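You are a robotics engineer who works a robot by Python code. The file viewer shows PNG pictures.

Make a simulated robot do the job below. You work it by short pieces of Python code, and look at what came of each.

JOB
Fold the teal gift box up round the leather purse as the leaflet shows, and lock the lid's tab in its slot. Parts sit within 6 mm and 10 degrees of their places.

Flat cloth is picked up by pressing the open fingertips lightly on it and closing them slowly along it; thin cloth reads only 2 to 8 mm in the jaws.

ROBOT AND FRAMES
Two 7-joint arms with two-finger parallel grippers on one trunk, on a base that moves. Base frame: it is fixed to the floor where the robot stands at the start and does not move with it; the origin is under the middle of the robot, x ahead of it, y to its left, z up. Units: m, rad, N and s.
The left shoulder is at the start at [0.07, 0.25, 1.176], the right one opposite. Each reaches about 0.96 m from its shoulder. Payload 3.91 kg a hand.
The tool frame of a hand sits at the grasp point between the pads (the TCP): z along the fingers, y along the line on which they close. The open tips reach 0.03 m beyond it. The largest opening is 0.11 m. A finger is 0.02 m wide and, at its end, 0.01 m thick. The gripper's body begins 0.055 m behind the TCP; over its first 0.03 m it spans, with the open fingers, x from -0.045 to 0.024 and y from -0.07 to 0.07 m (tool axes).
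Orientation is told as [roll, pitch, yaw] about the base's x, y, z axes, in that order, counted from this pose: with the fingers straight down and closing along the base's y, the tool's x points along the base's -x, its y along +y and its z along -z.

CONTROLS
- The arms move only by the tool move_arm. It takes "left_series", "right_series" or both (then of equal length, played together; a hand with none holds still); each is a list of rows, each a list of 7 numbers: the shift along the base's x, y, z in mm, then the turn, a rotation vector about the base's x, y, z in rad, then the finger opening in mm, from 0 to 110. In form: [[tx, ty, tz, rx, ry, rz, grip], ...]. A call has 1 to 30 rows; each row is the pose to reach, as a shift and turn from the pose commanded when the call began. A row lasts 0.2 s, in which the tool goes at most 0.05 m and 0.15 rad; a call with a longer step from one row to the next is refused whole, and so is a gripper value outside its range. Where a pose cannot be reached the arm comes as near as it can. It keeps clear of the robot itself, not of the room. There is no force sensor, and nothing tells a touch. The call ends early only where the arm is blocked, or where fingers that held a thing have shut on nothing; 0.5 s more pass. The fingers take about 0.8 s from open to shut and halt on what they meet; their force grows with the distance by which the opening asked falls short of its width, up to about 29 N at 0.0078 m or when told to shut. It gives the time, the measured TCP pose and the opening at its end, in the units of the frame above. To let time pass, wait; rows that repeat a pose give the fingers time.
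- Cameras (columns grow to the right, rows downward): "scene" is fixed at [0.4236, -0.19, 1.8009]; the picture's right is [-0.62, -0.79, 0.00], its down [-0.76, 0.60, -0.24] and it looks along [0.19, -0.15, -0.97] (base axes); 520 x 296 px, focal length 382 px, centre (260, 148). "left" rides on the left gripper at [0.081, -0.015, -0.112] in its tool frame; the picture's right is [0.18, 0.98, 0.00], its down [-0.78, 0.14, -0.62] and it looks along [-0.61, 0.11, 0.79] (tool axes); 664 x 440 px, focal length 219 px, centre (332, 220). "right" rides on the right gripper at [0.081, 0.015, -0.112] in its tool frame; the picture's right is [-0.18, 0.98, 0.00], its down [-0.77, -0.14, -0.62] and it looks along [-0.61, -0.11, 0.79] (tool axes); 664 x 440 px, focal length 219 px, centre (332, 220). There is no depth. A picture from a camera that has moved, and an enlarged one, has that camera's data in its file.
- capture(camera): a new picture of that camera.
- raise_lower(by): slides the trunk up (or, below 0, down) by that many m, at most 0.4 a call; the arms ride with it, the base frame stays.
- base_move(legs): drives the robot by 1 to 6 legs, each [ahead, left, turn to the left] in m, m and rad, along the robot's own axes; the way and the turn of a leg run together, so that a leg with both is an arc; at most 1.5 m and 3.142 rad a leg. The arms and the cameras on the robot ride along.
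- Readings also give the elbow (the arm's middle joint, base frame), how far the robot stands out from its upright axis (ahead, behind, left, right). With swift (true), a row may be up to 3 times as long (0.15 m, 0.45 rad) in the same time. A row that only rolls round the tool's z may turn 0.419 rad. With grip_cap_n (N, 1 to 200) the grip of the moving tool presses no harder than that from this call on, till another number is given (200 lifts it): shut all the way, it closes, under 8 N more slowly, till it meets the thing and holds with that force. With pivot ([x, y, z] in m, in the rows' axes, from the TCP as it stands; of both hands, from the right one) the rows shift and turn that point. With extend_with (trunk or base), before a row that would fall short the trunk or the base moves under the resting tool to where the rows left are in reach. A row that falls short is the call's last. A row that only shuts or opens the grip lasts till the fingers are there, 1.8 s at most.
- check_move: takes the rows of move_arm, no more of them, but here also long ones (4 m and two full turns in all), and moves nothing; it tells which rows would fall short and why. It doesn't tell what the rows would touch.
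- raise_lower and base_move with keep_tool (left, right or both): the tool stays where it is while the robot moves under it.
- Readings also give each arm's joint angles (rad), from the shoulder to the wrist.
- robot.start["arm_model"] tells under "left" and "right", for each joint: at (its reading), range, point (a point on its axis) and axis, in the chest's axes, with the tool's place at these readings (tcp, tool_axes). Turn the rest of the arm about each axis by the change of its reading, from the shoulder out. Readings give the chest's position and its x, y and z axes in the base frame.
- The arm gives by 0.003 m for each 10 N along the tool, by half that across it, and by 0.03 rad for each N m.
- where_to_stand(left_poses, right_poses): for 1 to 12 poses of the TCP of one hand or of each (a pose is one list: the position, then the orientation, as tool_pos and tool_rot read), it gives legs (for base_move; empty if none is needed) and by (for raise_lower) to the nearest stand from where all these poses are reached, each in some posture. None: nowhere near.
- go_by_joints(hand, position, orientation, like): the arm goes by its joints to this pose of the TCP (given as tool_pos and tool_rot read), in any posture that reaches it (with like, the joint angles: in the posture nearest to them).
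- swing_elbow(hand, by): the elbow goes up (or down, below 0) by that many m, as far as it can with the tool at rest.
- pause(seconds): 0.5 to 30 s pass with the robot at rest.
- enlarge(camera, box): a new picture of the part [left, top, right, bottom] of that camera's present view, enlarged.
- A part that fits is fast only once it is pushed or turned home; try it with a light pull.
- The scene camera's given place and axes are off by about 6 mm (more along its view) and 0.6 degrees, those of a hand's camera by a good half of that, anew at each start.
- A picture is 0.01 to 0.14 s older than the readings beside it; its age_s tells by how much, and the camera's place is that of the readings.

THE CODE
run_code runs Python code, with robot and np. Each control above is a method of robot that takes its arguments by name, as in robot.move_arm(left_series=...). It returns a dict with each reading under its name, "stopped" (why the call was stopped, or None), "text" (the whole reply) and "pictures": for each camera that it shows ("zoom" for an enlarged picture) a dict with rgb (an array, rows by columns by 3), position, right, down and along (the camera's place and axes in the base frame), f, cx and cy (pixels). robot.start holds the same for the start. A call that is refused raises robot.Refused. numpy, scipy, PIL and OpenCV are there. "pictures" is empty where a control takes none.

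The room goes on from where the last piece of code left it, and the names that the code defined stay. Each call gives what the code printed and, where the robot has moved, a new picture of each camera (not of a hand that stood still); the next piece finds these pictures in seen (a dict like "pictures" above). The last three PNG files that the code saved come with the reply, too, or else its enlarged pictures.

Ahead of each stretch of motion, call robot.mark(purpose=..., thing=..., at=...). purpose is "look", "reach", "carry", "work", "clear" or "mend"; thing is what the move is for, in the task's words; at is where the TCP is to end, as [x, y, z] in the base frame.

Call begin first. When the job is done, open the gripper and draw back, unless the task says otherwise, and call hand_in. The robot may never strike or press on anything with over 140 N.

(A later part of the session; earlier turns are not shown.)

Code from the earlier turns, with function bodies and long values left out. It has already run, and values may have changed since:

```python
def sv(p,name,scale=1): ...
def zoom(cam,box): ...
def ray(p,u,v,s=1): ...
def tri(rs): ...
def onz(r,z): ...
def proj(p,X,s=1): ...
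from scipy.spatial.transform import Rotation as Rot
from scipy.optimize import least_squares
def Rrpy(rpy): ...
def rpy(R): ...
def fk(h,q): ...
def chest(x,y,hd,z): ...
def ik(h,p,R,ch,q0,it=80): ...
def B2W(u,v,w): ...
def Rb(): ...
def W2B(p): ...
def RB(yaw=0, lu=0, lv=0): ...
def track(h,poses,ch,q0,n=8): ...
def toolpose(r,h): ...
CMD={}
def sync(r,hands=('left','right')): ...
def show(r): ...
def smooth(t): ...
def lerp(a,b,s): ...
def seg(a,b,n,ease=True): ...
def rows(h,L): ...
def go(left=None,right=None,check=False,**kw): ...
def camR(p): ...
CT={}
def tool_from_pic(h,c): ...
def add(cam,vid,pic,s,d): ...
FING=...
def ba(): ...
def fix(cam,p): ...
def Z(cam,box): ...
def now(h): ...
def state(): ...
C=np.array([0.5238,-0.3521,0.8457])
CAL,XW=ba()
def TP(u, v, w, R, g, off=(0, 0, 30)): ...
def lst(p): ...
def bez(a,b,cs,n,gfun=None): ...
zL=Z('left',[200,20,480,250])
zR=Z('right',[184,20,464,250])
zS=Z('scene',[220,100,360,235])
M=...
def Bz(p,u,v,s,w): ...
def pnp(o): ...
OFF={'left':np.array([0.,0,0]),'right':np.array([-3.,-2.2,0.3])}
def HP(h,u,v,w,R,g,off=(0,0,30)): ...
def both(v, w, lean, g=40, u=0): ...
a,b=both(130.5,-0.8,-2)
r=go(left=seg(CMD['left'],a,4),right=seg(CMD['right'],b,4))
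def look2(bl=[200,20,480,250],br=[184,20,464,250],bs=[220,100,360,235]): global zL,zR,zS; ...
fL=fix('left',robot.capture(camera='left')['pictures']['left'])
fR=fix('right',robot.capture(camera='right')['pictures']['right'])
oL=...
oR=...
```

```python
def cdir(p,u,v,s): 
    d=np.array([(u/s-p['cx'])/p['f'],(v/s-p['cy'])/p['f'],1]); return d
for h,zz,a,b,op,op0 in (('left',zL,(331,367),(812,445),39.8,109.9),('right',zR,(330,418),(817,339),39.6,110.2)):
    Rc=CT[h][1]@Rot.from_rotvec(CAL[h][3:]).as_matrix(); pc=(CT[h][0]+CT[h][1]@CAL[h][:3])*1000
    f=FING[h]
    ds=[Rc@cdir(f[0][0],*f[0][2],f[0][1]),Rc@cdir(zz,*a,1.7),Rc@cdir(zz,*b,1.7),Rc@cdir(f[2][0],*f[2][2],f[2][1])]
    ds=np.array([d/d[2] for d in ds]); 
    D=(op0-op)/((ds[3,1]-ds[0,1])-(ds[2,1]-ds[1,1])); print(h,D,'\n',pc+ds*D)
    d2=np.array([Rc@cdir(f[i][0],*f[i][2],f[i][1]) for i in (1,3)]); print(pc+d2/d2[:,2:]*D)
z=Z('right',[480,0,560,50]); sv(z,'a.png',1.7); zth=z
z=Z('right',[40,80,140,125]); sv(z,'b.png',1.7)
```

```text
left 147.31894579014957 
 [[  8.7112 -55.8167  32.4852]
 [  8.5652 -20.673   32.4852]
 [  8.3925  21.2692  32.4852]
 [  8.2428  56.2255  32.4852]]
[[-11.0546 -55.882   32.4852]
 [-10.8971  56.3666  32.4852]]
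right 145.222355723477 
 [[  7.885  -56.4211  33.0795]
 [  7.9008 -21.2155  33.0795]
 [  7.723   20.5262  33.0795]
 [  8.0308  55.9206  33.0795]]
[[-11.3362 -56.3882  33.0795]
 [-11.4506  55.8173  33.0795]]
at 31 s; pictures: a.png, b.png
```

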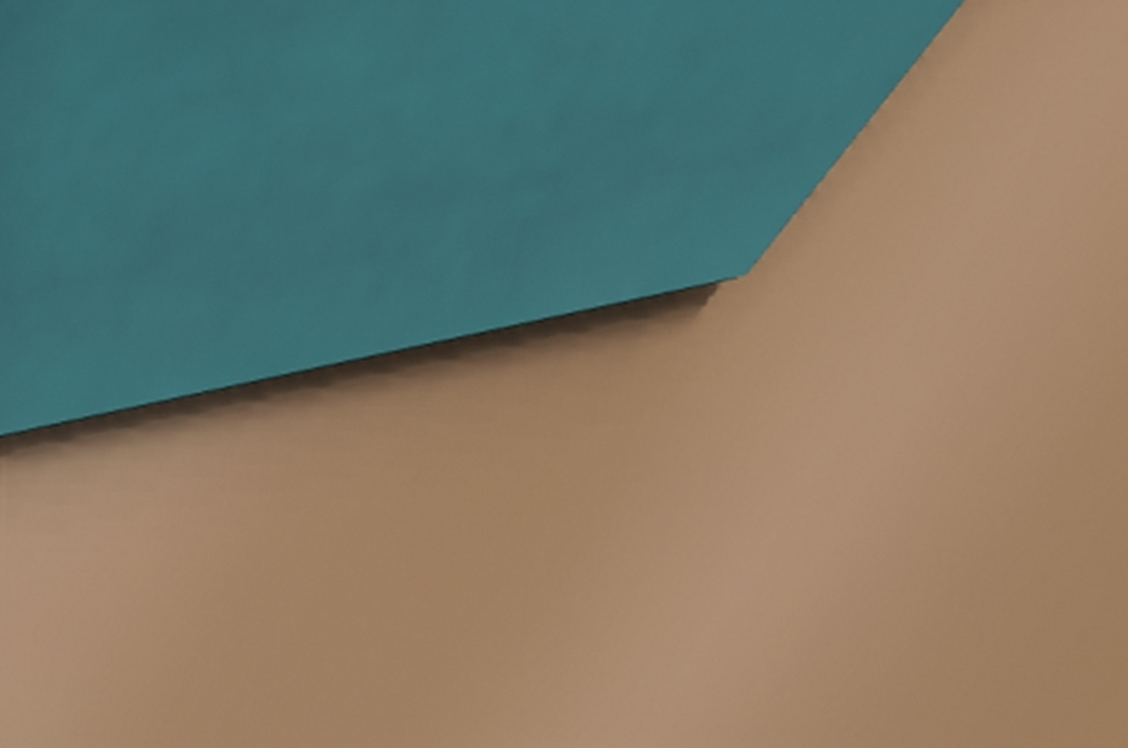

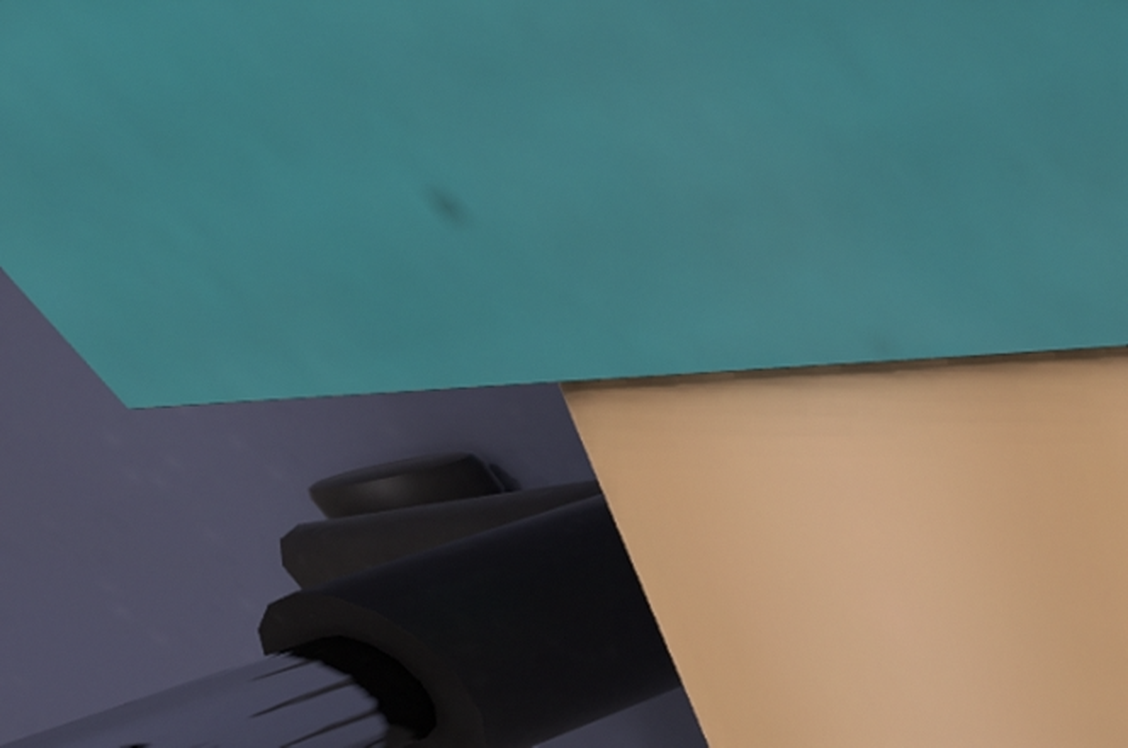

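```python
for h,d in (('left',[1.25,-0.25,-2.5]),('right',[1.75,0.3,-3.0])):
    CAL[h]=CAL[h].copy(); CAL[h][:3]+=CT[h][1].T@np.array(d)/1000
C=B2W(-2,0,4.3)
look2([270,145,400,205],[264,150,394,210],None)
print([Bz(zL,*a,1.7,1.7) for a in [(134,292),(1019,433)]],[Bz(zL,*a,1.7,0) for a in [(331,367),(812,445)]])
print([Bz(zR,*a,1.7,1.7) for a in [(111,412),(1012,263)]],[Bz(zR,*a,1.7,0) for a in [(330,418),(817,339)]])
# commanded minus true, box frame
OFF={'left':np.array([2.,-2.2,-2.1]),'right':np.array([-1.,0.0,-1.9])}
a,b=both(132.5,-0.5,-2); a2,b2=both(127.9,-0.5,-2)
for h,x in (('left',a),('right',b)): print(Rb().T@(x[0]-CMD[h][0])*1000)
robot.mark(purpose='work',thing='side flaps of the gift box',at=lst(a2[0]))
r=go(left=[a]+seg(a,a2,3),right=[b]+seg(b,b2,3))
state()
look2([270,145,400,205],[264,150,394,210],None)
```

```text
[array([ 37.9, 127.6,   1.7]), array([-37. , 127.6,   1.7])] [array([ 21.5, 132.5,   0. ]), array([-20.4, 132.7,   0. ])]
[array([ -39.1, -128. ,    1.7]), array([  36.2, -128.1,    1.7])] [array([ -21.6, -132.9,    0. ]), array([  20.2, -132.9,    0. ])]
[ 0.  -0.2  2.5]
[0.  0.2 2.4]
t 31.9 stopped None
left tipB [ -0.7 137.3  -0.6] errB [-2.7  1.6  1.7] rerr [0.003 0.002 0.003] open 0.0406 q [1.337, 0.332, -1.634, 2.032, -1.815, 1.578, 0.539]
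right tipB [  -0.3 -137.8    0.4] errB [0.9 0.3 2.5] rerr [-0.008  0.002  0.004] open 0.0401 q [0.953, 0.869, -1.086, 1.988, -1.969, 1.733, -0.981]
left settled tipB [ -1.6 137.4   0.1] errB [-3.6  1.6  2.4] rerrB [ 0.004 -0.001  0.005]
right settled tipB [  -0.9 -136.9    1.4] errB [0.2 1.3 3.4] rerrB [-0.009  0.004  0.004]
at 32 s; pictures: scene, right, left, a.png, b.png
```

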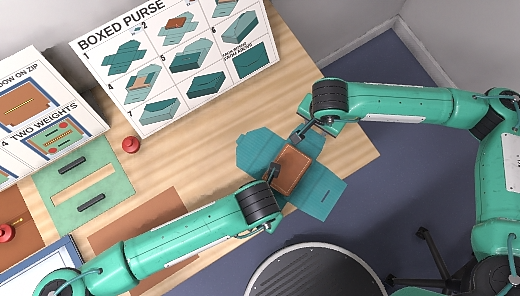

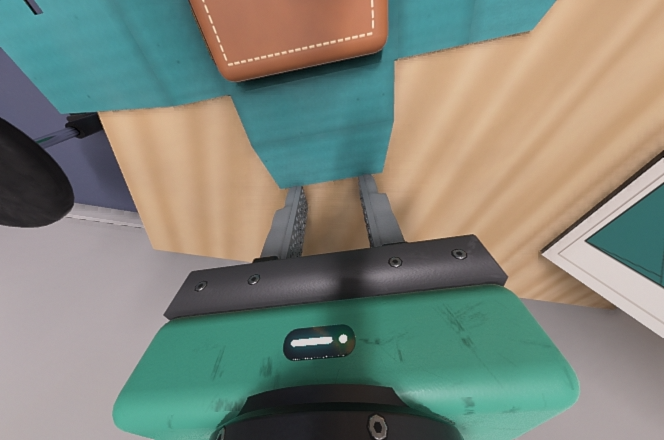

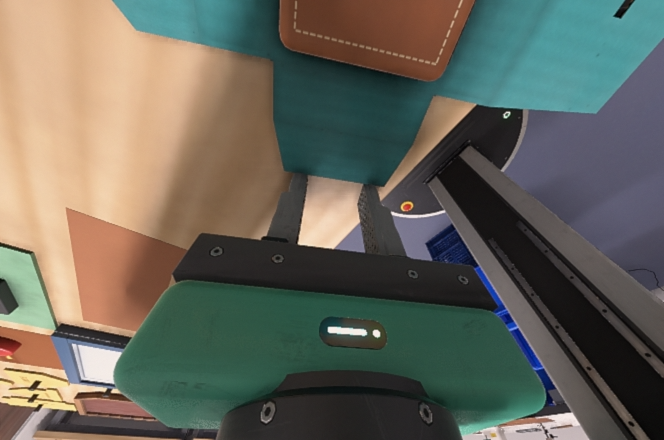

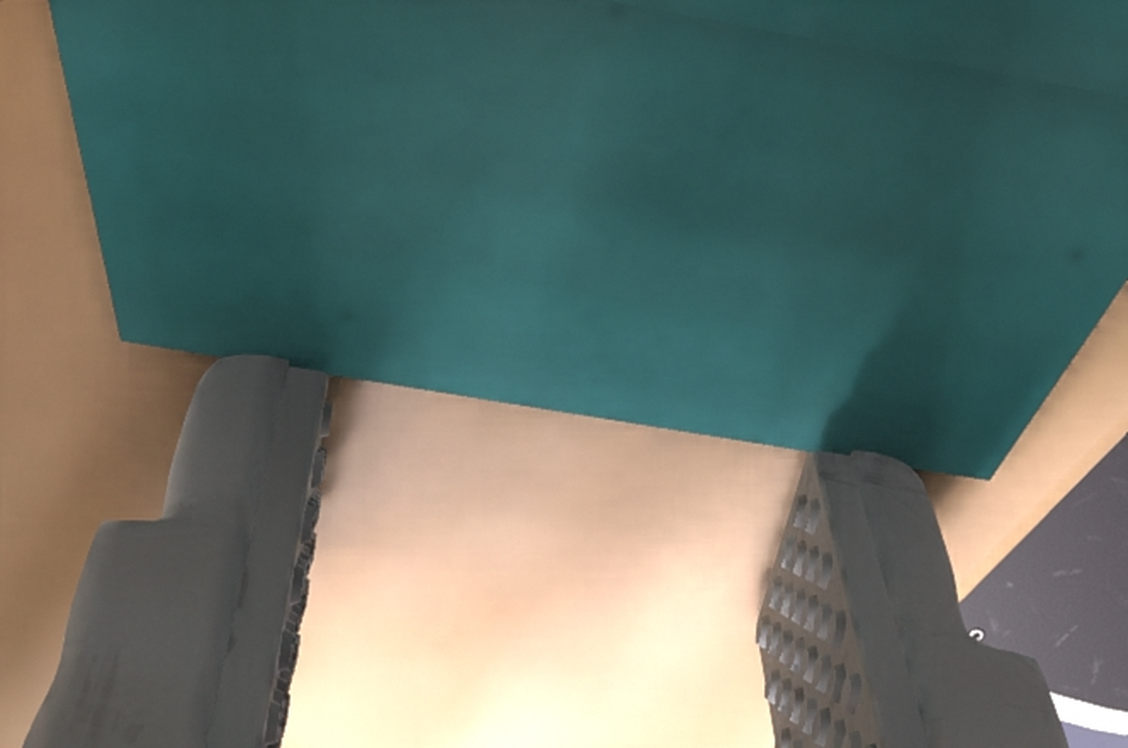

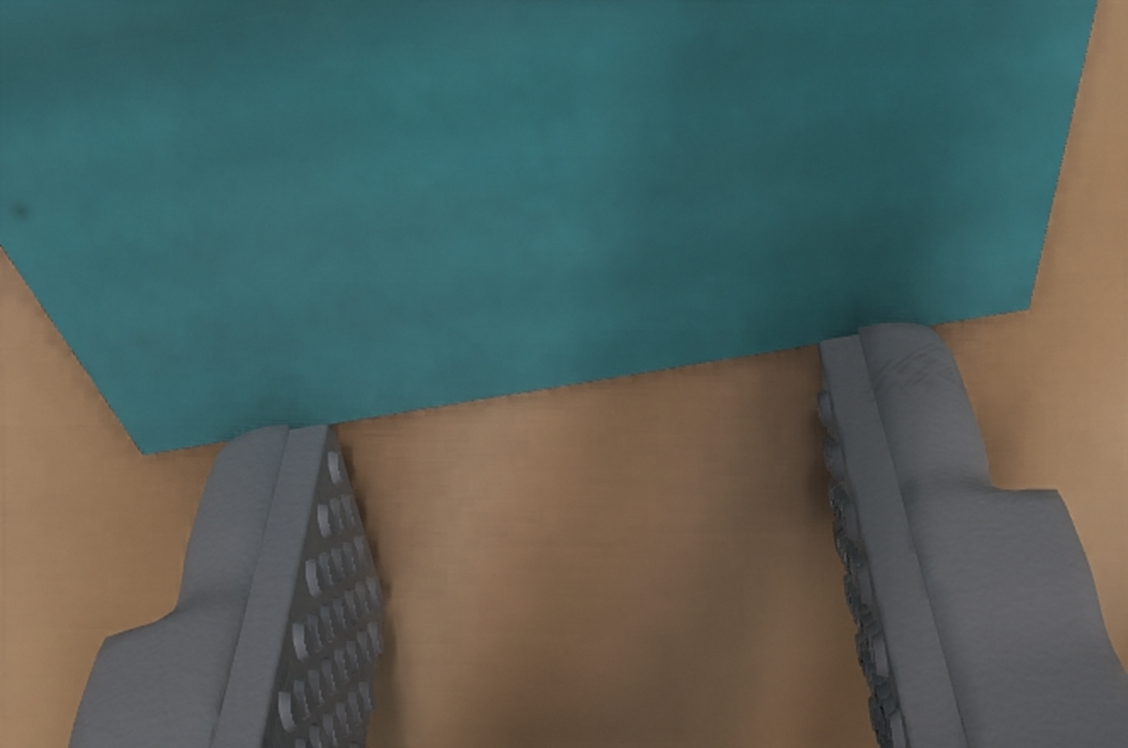

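```python
path=[(0.3,0.2),(0.55,2.5),(0.95,5.5),(2.0,10),(3.9,15),(6.5,20),(9.8,25)]
ps=[both(127.9-d,h,-2+max(0,h-5)*0.35) for d,h in path]
robot.mark(purpose='work',thing='side walls of the gift box',at=lst(ps[-1][0][0]))
r=go(left=[p[0] for p in ps],right=[p[1] for p in ps])
state()
look2()
```

```text
t 33.9 stopped None
left tipB [  0.7 126.1  23.1] errB [-1.3  0.3  1.1] rerr [-0.001 -0.001  0.001] open 0.0405 q [1.344, 0.374, -1.583, 2.091, -1.85, 1.517, 0.545]
right tipB [   0.8 -127.1   23.8] errB [1.8 1.  1.6] rerr [-0.001 -0.    -0.   ] open 0.0402 q [0.955, 0.887, -1.018, 1.984, -1.831, 1.709, -1.0]
left settled tipB [ -1.2 127.7  24.1] errB [-3.2  1.8  2.1] rerrB [0.    0.002 0.004]
right settled tipB [  -0.4 -126.1   24. ] errB [0.6 2.  1.8] rerrB [-0.001  0.001 -0.002]
at 34 s; pictures: scene, right, left, a.png, b.png, c.png
```

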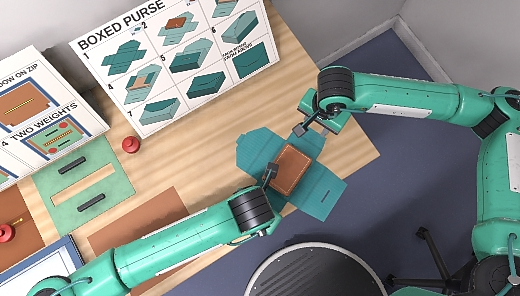

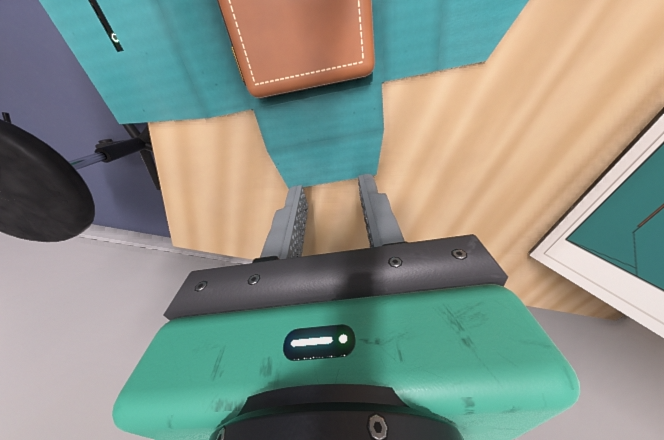

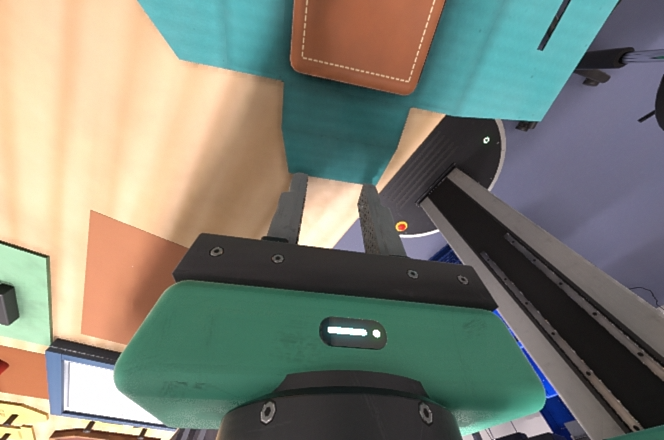

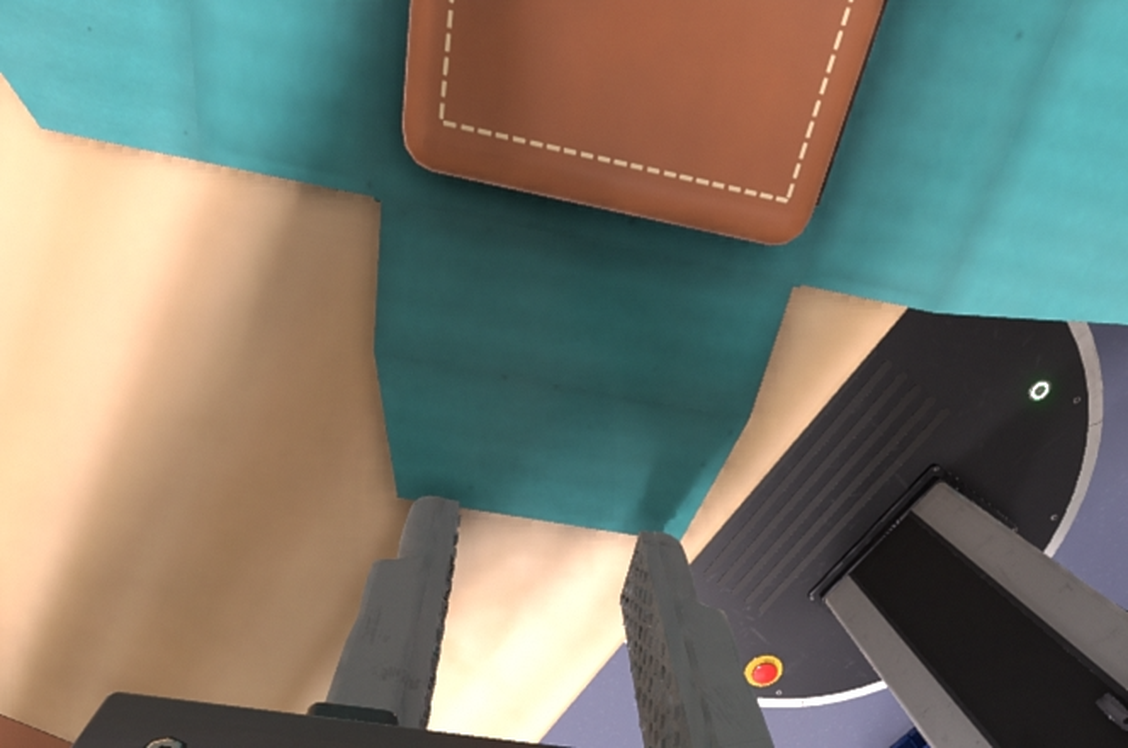

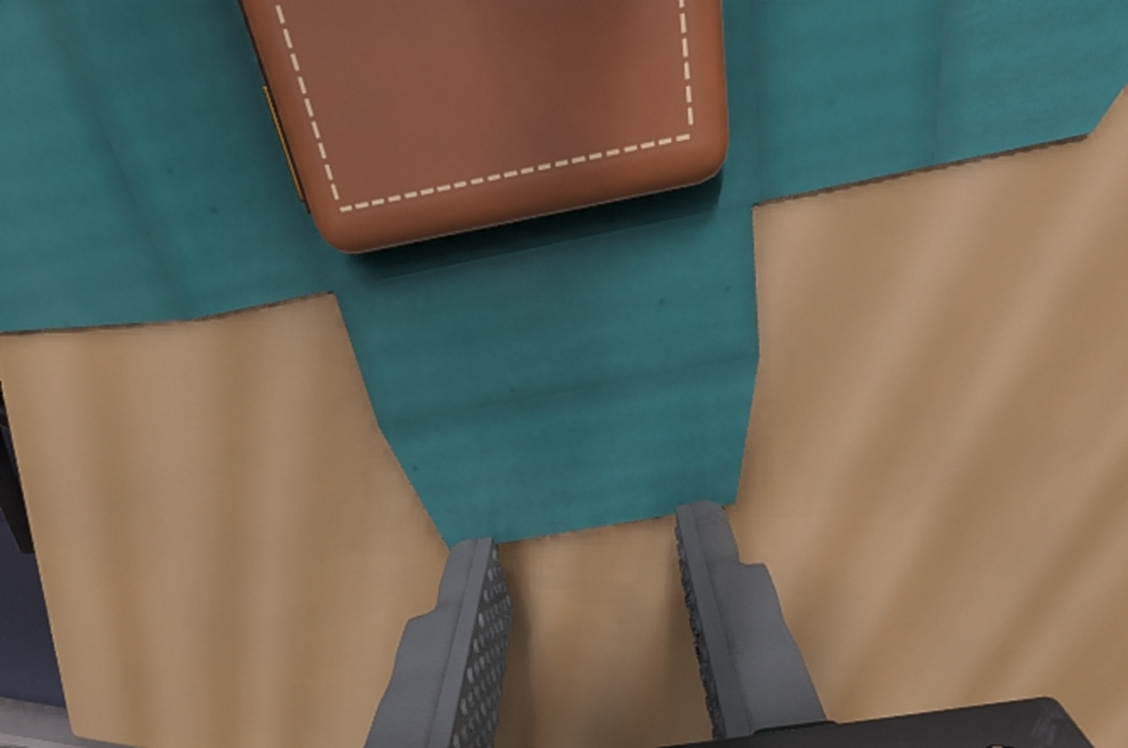

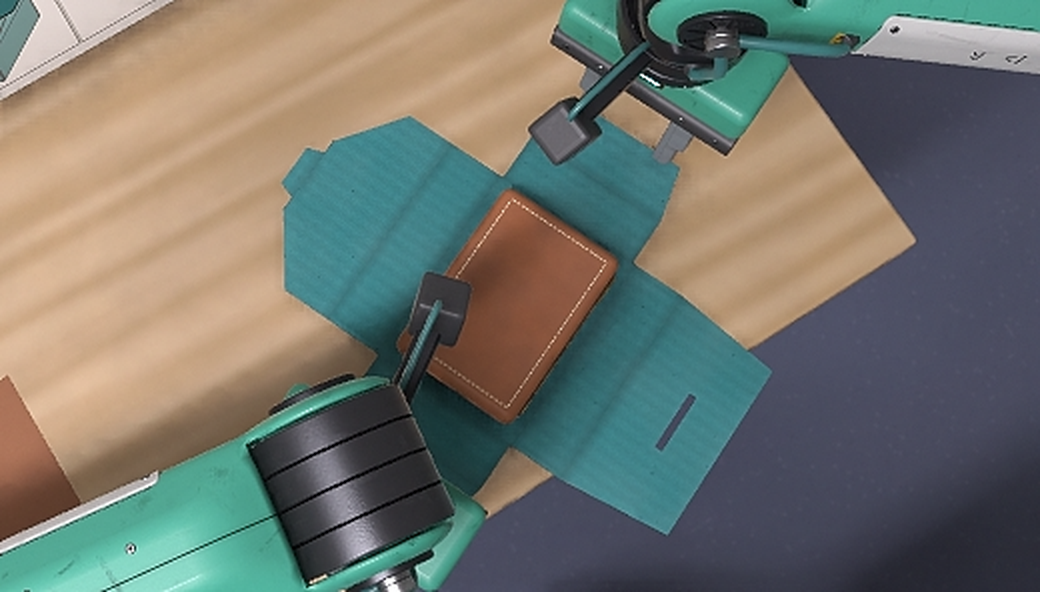

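```python
def Bu(p,u,v,s,uu):
    o,d=ray(p,u,v,s); ob=W2B(o); db=Rb().T@d; return (ob+db*(uu-ob[0])/db[0]).round(1)
def pair(p,a,b,s,L):
    # two points at equal height, L mm apart
    from scipy.optimize import brentq
    f=lambda w:np.linalg.norm(W2B(onz(ray(p,*a,s),C[2]+w/1000))-W2B(onz(ray(p,*b,s),C[2]+w/1000)))-L
    w=brentq(f,-40,W2B(p['position'])[2]-10); return Bz(p,*a,s,w),Bz(p,*b,s,w)
print([Bz(zL,*a,1.7,1.7) for a in [(381,202),(794,286),(375,352),(750,421),(398,497),(40,127)]])
print([Bz(zR,*a,1.7,1.7) for a in [(334,291),(753,205),(380,429),(759,354),(448,549),(736,503),(1092,133)]])
look2([270,145,400,205],[264,150,394,210],None)
z=Z('scene',[296,180,346,225]); sv(z,'c.png',2)
print([Bz(zL,*a,1.7,1.7) for a in [(150,355)]])
```

```text
[array([44.4, 64.8,  1.7]), array([-46.9,  64.5,   1.7]), array([44.1, 94.5,  1.7]), array([-47.2,  94.7,   1.7]), array([ 36.4, 128.8,   1.7]), array([111.3,  64. ,   1.7])]
[array([-46.2, -63.1,   1.7]), array([ 45.1, -63.4,   1.7]), array([-46.3, -93.5,   1.7]), array([ 44.7, -92.7,   1.7]), array([ -39.1, -126.8,    1.7]), array([  37. , -127.6,    1.7]), array([111.7, -63.3,   1.7])]
[array([ 37.7, 129.1,   1.7])]
at 34 s; pictures: a.png, b.png, c.png
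```

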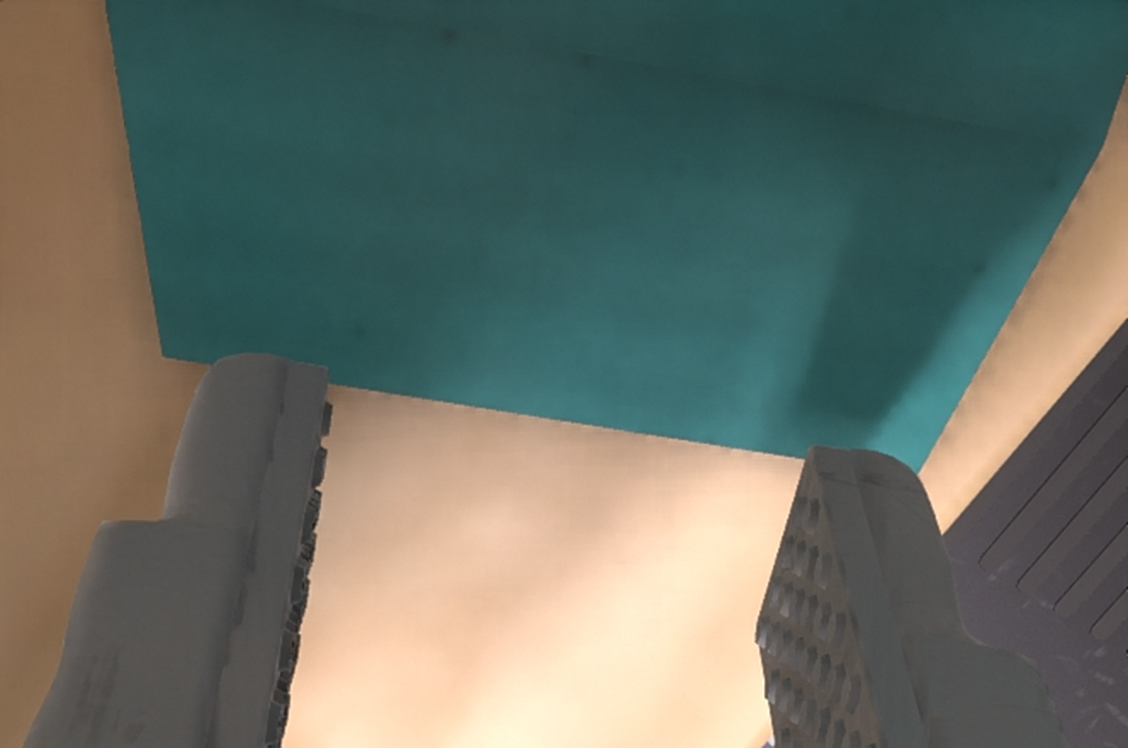

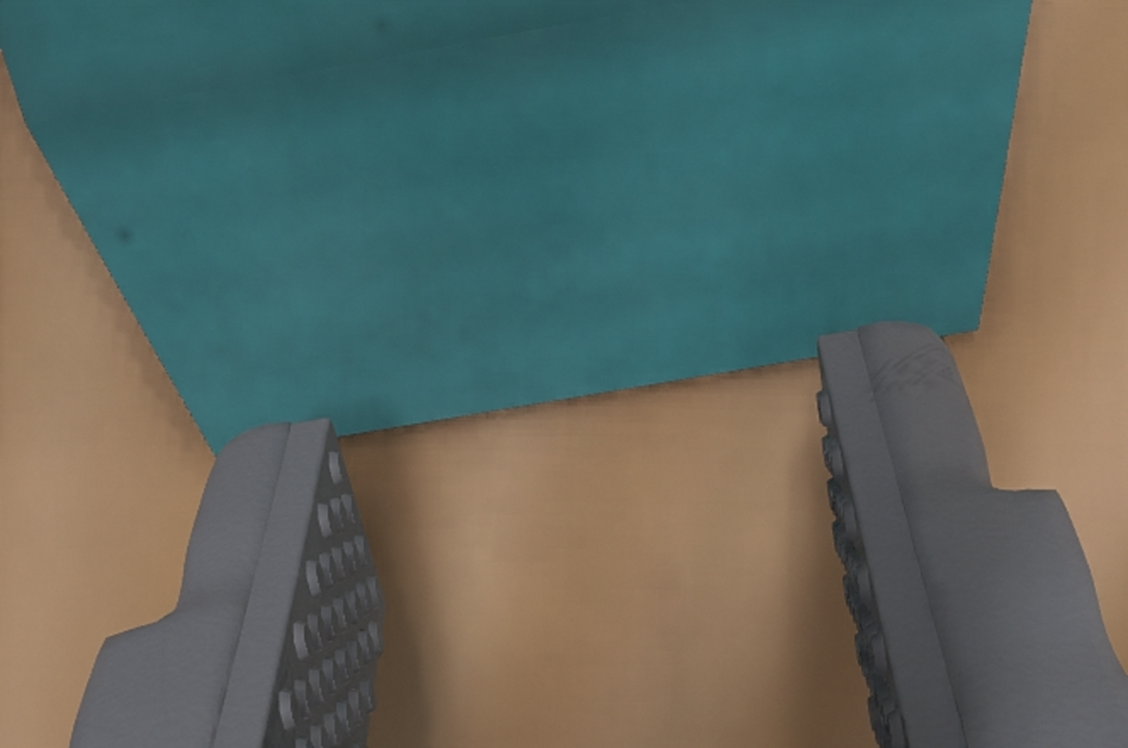

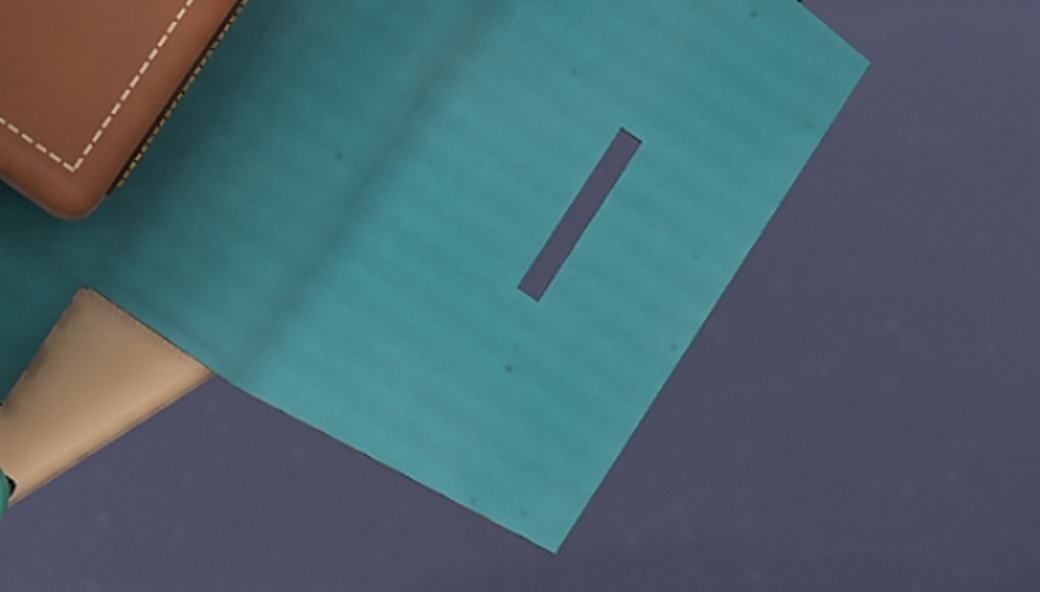

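```python
OFF={'left':np.array([2.5,-2.0,-2.1]),'right':np.array([-1.,-0.2,-2.2])}
a1,b1=both(101,16,-1,101); a,b=both(99,-0.3,-1,101)
robot.mark(purpose='mend',thing='side flaps of the gift box',at=lst(a[0]))
def wg(L,g): return [[x[0],x[1],g] for x in L]
r=go(left=wg(seg(CMD['left'],a1,4),101)+seg(a1,a,4),right=wg(seg(CMD['right'],b1,4),101)+seg(b1,b,4))
state()
look2([200,80,480,250],[184,80,464,250])
```

```text
t 35.9 stopped None
left tipB [  0.5 107.7   0.2] errB [-2.1  1.   2.4] rerr [-0.01  -0.005  0.001] open 0.1006 q [1.333, 0.279, -1.623, 1.967, -1.827, 1.559, 0.524]
right tipB [   0.1 -108.4    0.2] errB [1.3 0.7 2.5] rerr [ 0.001  0.008 -0.001] open 0.1009 q [0.949, 0.829, -1.093, 2.012, -1.957, 1.74, -0.918]
left settled tipB [  0.8 107.3   1.5] errB [-1.8  0.6  3.7] rerrB [-0.01  -0.003  0.002]
right settled tipB [  -0.7 -107.9    0.2] errB [0.5 1.3 2.5] rerrB [0.002 0.008 0.001]
at 36 s; pictures: scene, right, left, a.png, b.png, c.png
```

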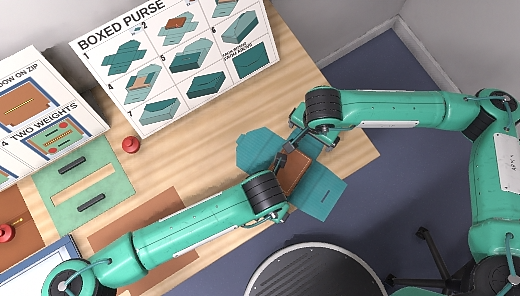

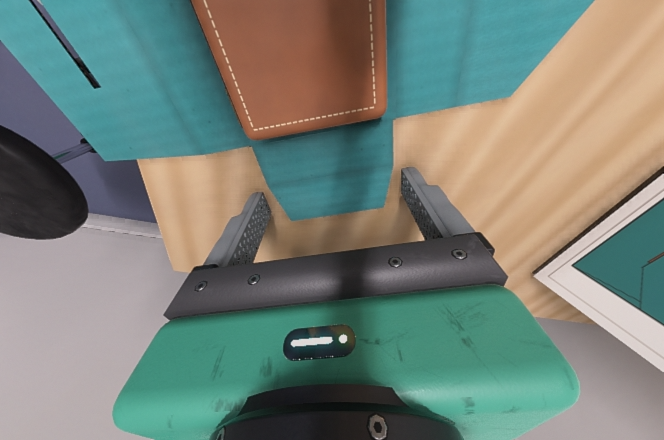

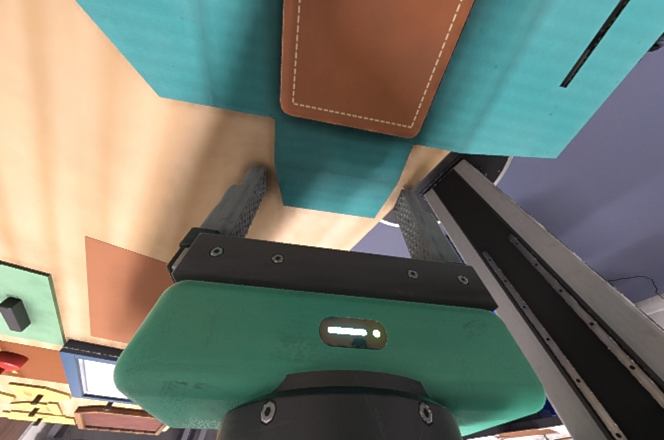

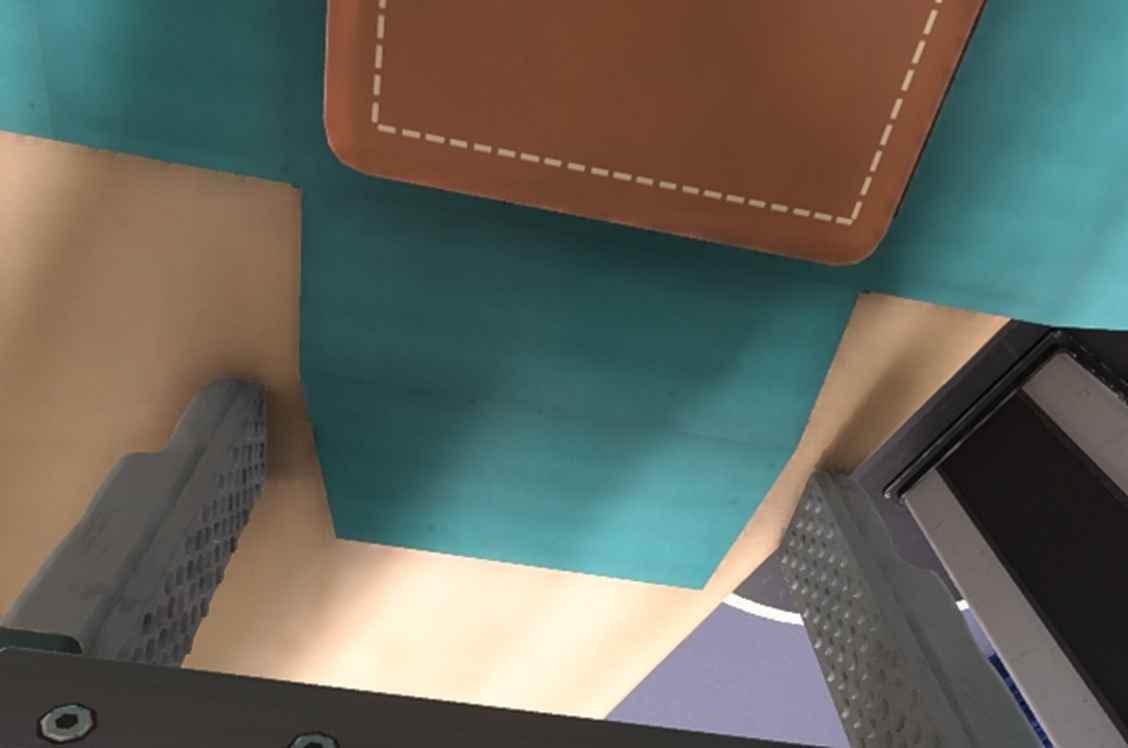

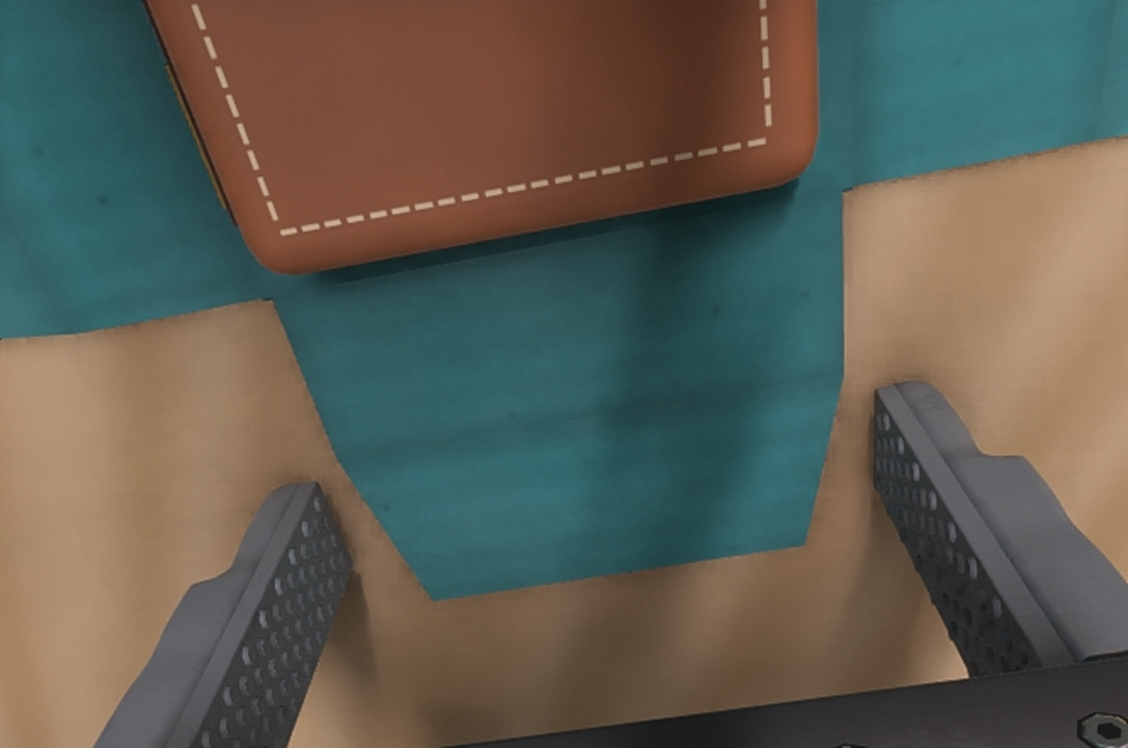

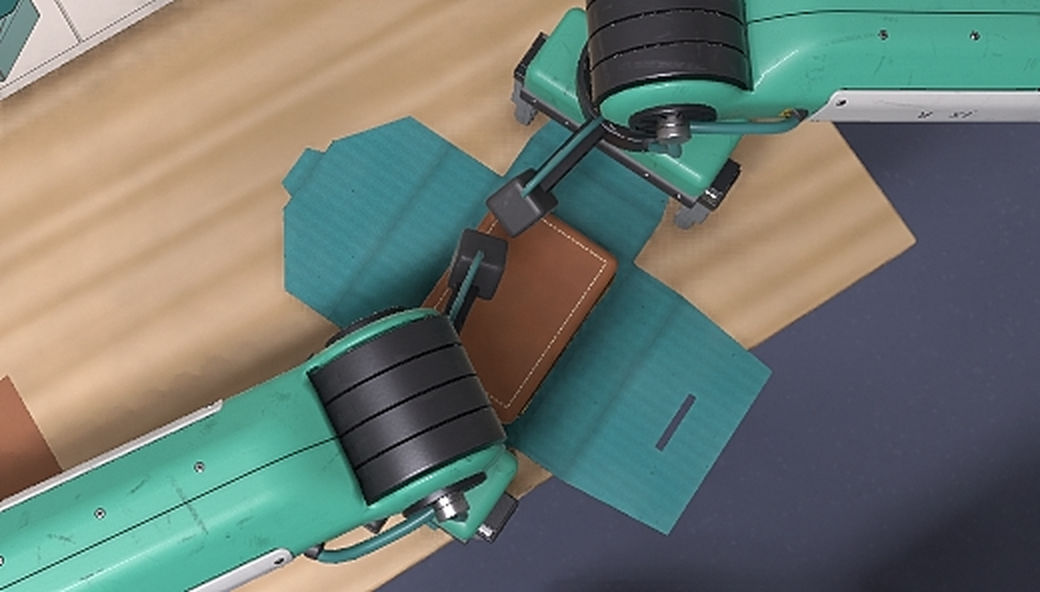

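```python
def full(h): return fix(h,robot.capture(camera=h)['pictures'][h])
fL=full('left'); fR=full('right')
oL=[(zL,1.7,'baseBL',(301,189)),(zL,1.7,'baseFL',(861,292)),(zL,1.7,'LflapB',(336,538)),(zL,1.7,'LflapF',(702,590)),(fL,1,'frontL',(555.5,158.5)),(fL,1,'lidL',(160,97))]
oR=[(zR,1.7,'baseFR',(272,298)),(zR,1.7,'baseBR',(843,190)),(zR,1.7,'RflapF',(434,601)),(zR,1.7,'RflapB',(806,544)),(fR,1,'frontR',(105,161.5)),(fR,1,'lidR',(511,97))]
pnp(oL);pnp(oR)
for h in ('left','right'):
    p,R=now(h); print(h,[W2B(p+R@np.array([0.01,y,0.03])).round(1) for y in (-0.05,0.05)])
robot.mark(purpose='work',thing='side flaps of the gift box',at=lst(CMD['left'][0]))
r=go(left=wg([CMD['left']],60),right=wg([CMD['right']],60),grip_cap_n=5)
state()
look2([200,80,480,250],[184,80,464,250],None)
```

```text
box offset [ 0.7 -1.6  1.4] [ 0.0071 -0.0011  0.0009] rms 1.37
box offset [-0.7  1.1  0.2] [-0.0075  0.0003  0.0022] rms 1.61
left [array([50.8, 97.4,  1.6]), array([-49.2,  97.2,   1.3])]
right [array([-50.7, -97.9,   0.1]), array([ 49.3, -97.8,  -0. ])]
t 37.2 stopped None
left tipB [  0.3 107.7   0.2] errB [-2.2  1.1  2.4] rerr [-0.01  -0.005 -0.001] open 0.0874 q [1.333, 0.279, -1.623, 1.967, -1.827, 1.559, 0.522]
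right tipB [  -0.2 -108.8    0.1] errB [1.1 0.3 2.4] rerr [-0.001  0.007 -0.003] open 0.0881 q [0.951, 0.829, -1.094, 2.014, -1.958, 1.744, -0.915]
left settled tipB [  0.7 107.3   1.5] errB [-1.9  0.6  3.8] rerrB [-0.01  -0.003  0.001]
right settled tipB [  -1.2 -108.6   -1.5] errB [0.  0.5 0.8] rerrB [ 0.001  0.009 -0.002]
at 37 s; pictures: scene, right, left, a.png, b.png
```

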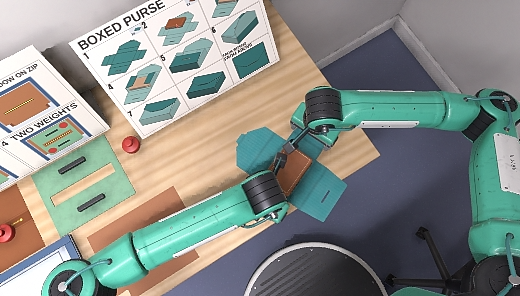

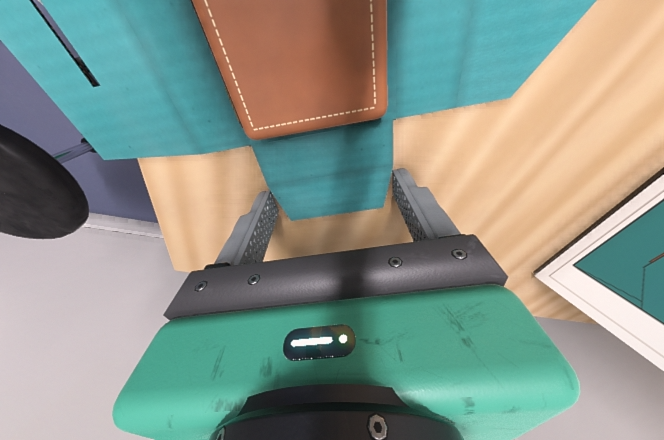

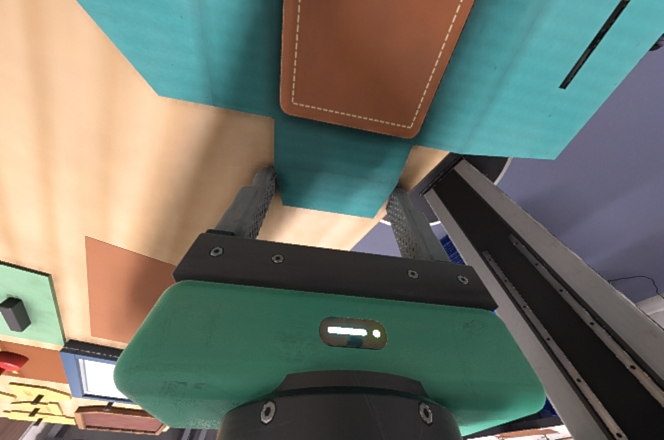

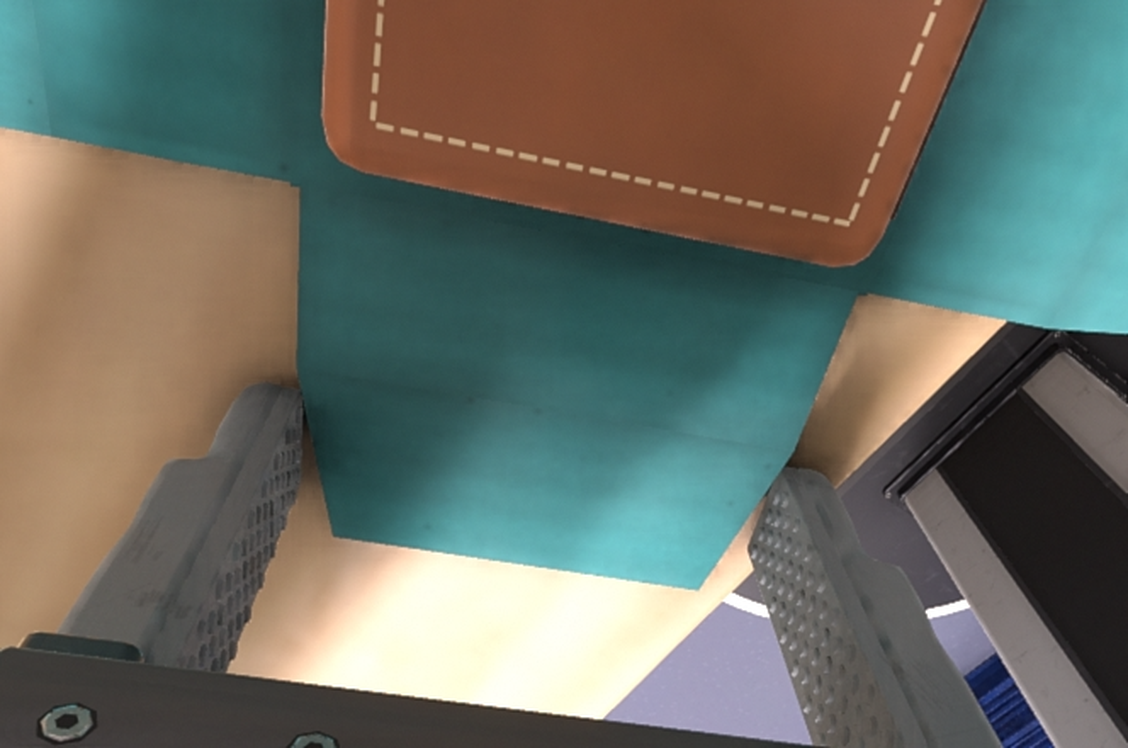

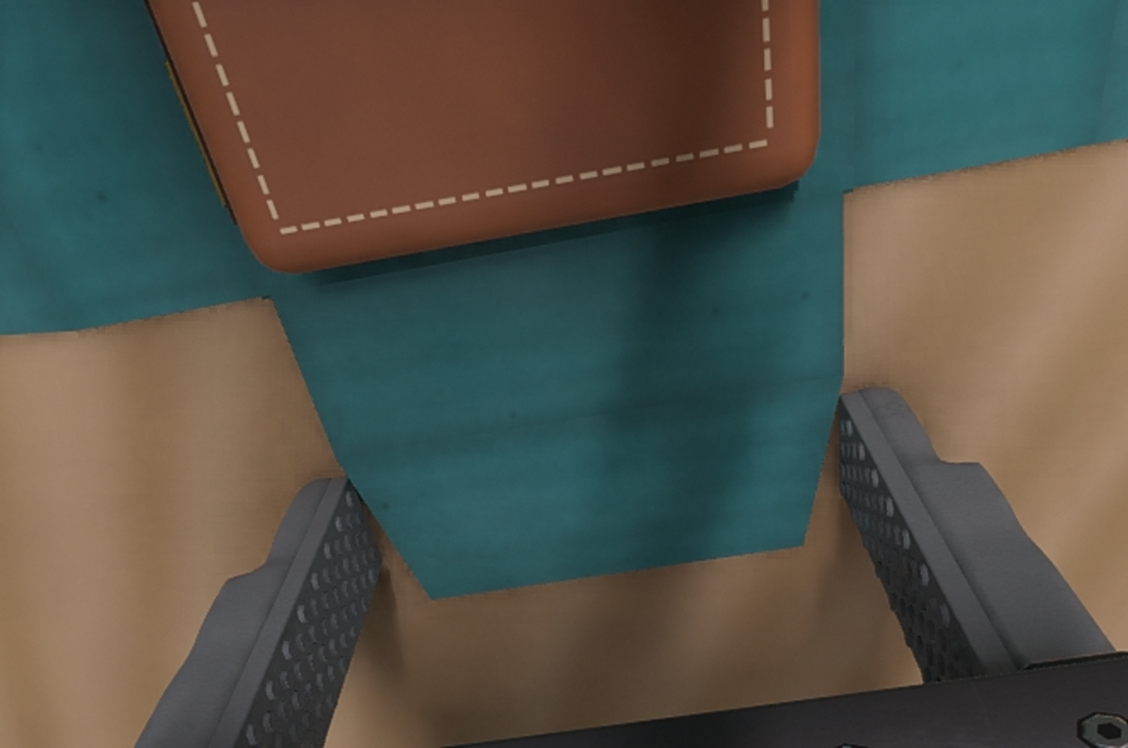

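```python
def arc(al,Rr=34,g=60):
    v=65+Rr*np.cos(np.radians(al)); w=Rr*np.sin(np.radians(al))
    return both(v,w,-1+np.degrees((99-v)/140)*1.15,g)
ps=[arc(al) for al in (3,8,15,22,27,30)]
robot.mark(purpose='work',thing='side walls of the gift box',at=lst(ps[-1][0][0]))
r=go(left=[p[0] for p in ps],right=[p[1] for p in ps])
state()
look2([200,80,480,250],[184,80,464,250])
```

```text
t 38.9 stopped None
left tipB [ -0.2 104.6  17.7] errB [-2.7  2.   3. ] rerr [0.003 0.001 0.001] open 0.0873 q [1.351, 0.284, -1.597, 1.984, -1.813, 1.562, 0.531]
right tipB [  -0.5 -103.6   15.9] errB [0.7 1.1 1.3] rerr [-0.002  0.004  0.003] open 0.0879 q [0.965, 0.831, -1.068, 2.023, -1.909, 1.751, -0.915]
left settled tipB [ -0.2 104.1  16.2] errB [-2.8  1.6  1.5] rerrB [ 0.003 -0.003  0.005]
right settled tipB [   0.3 -103.3   15.8] errB [1.5 1.5 1.2] rerrB [-0.005  0.005  0.003]
at 39 s; pictures: scene, right, left, a.png, b.png, c.png
```

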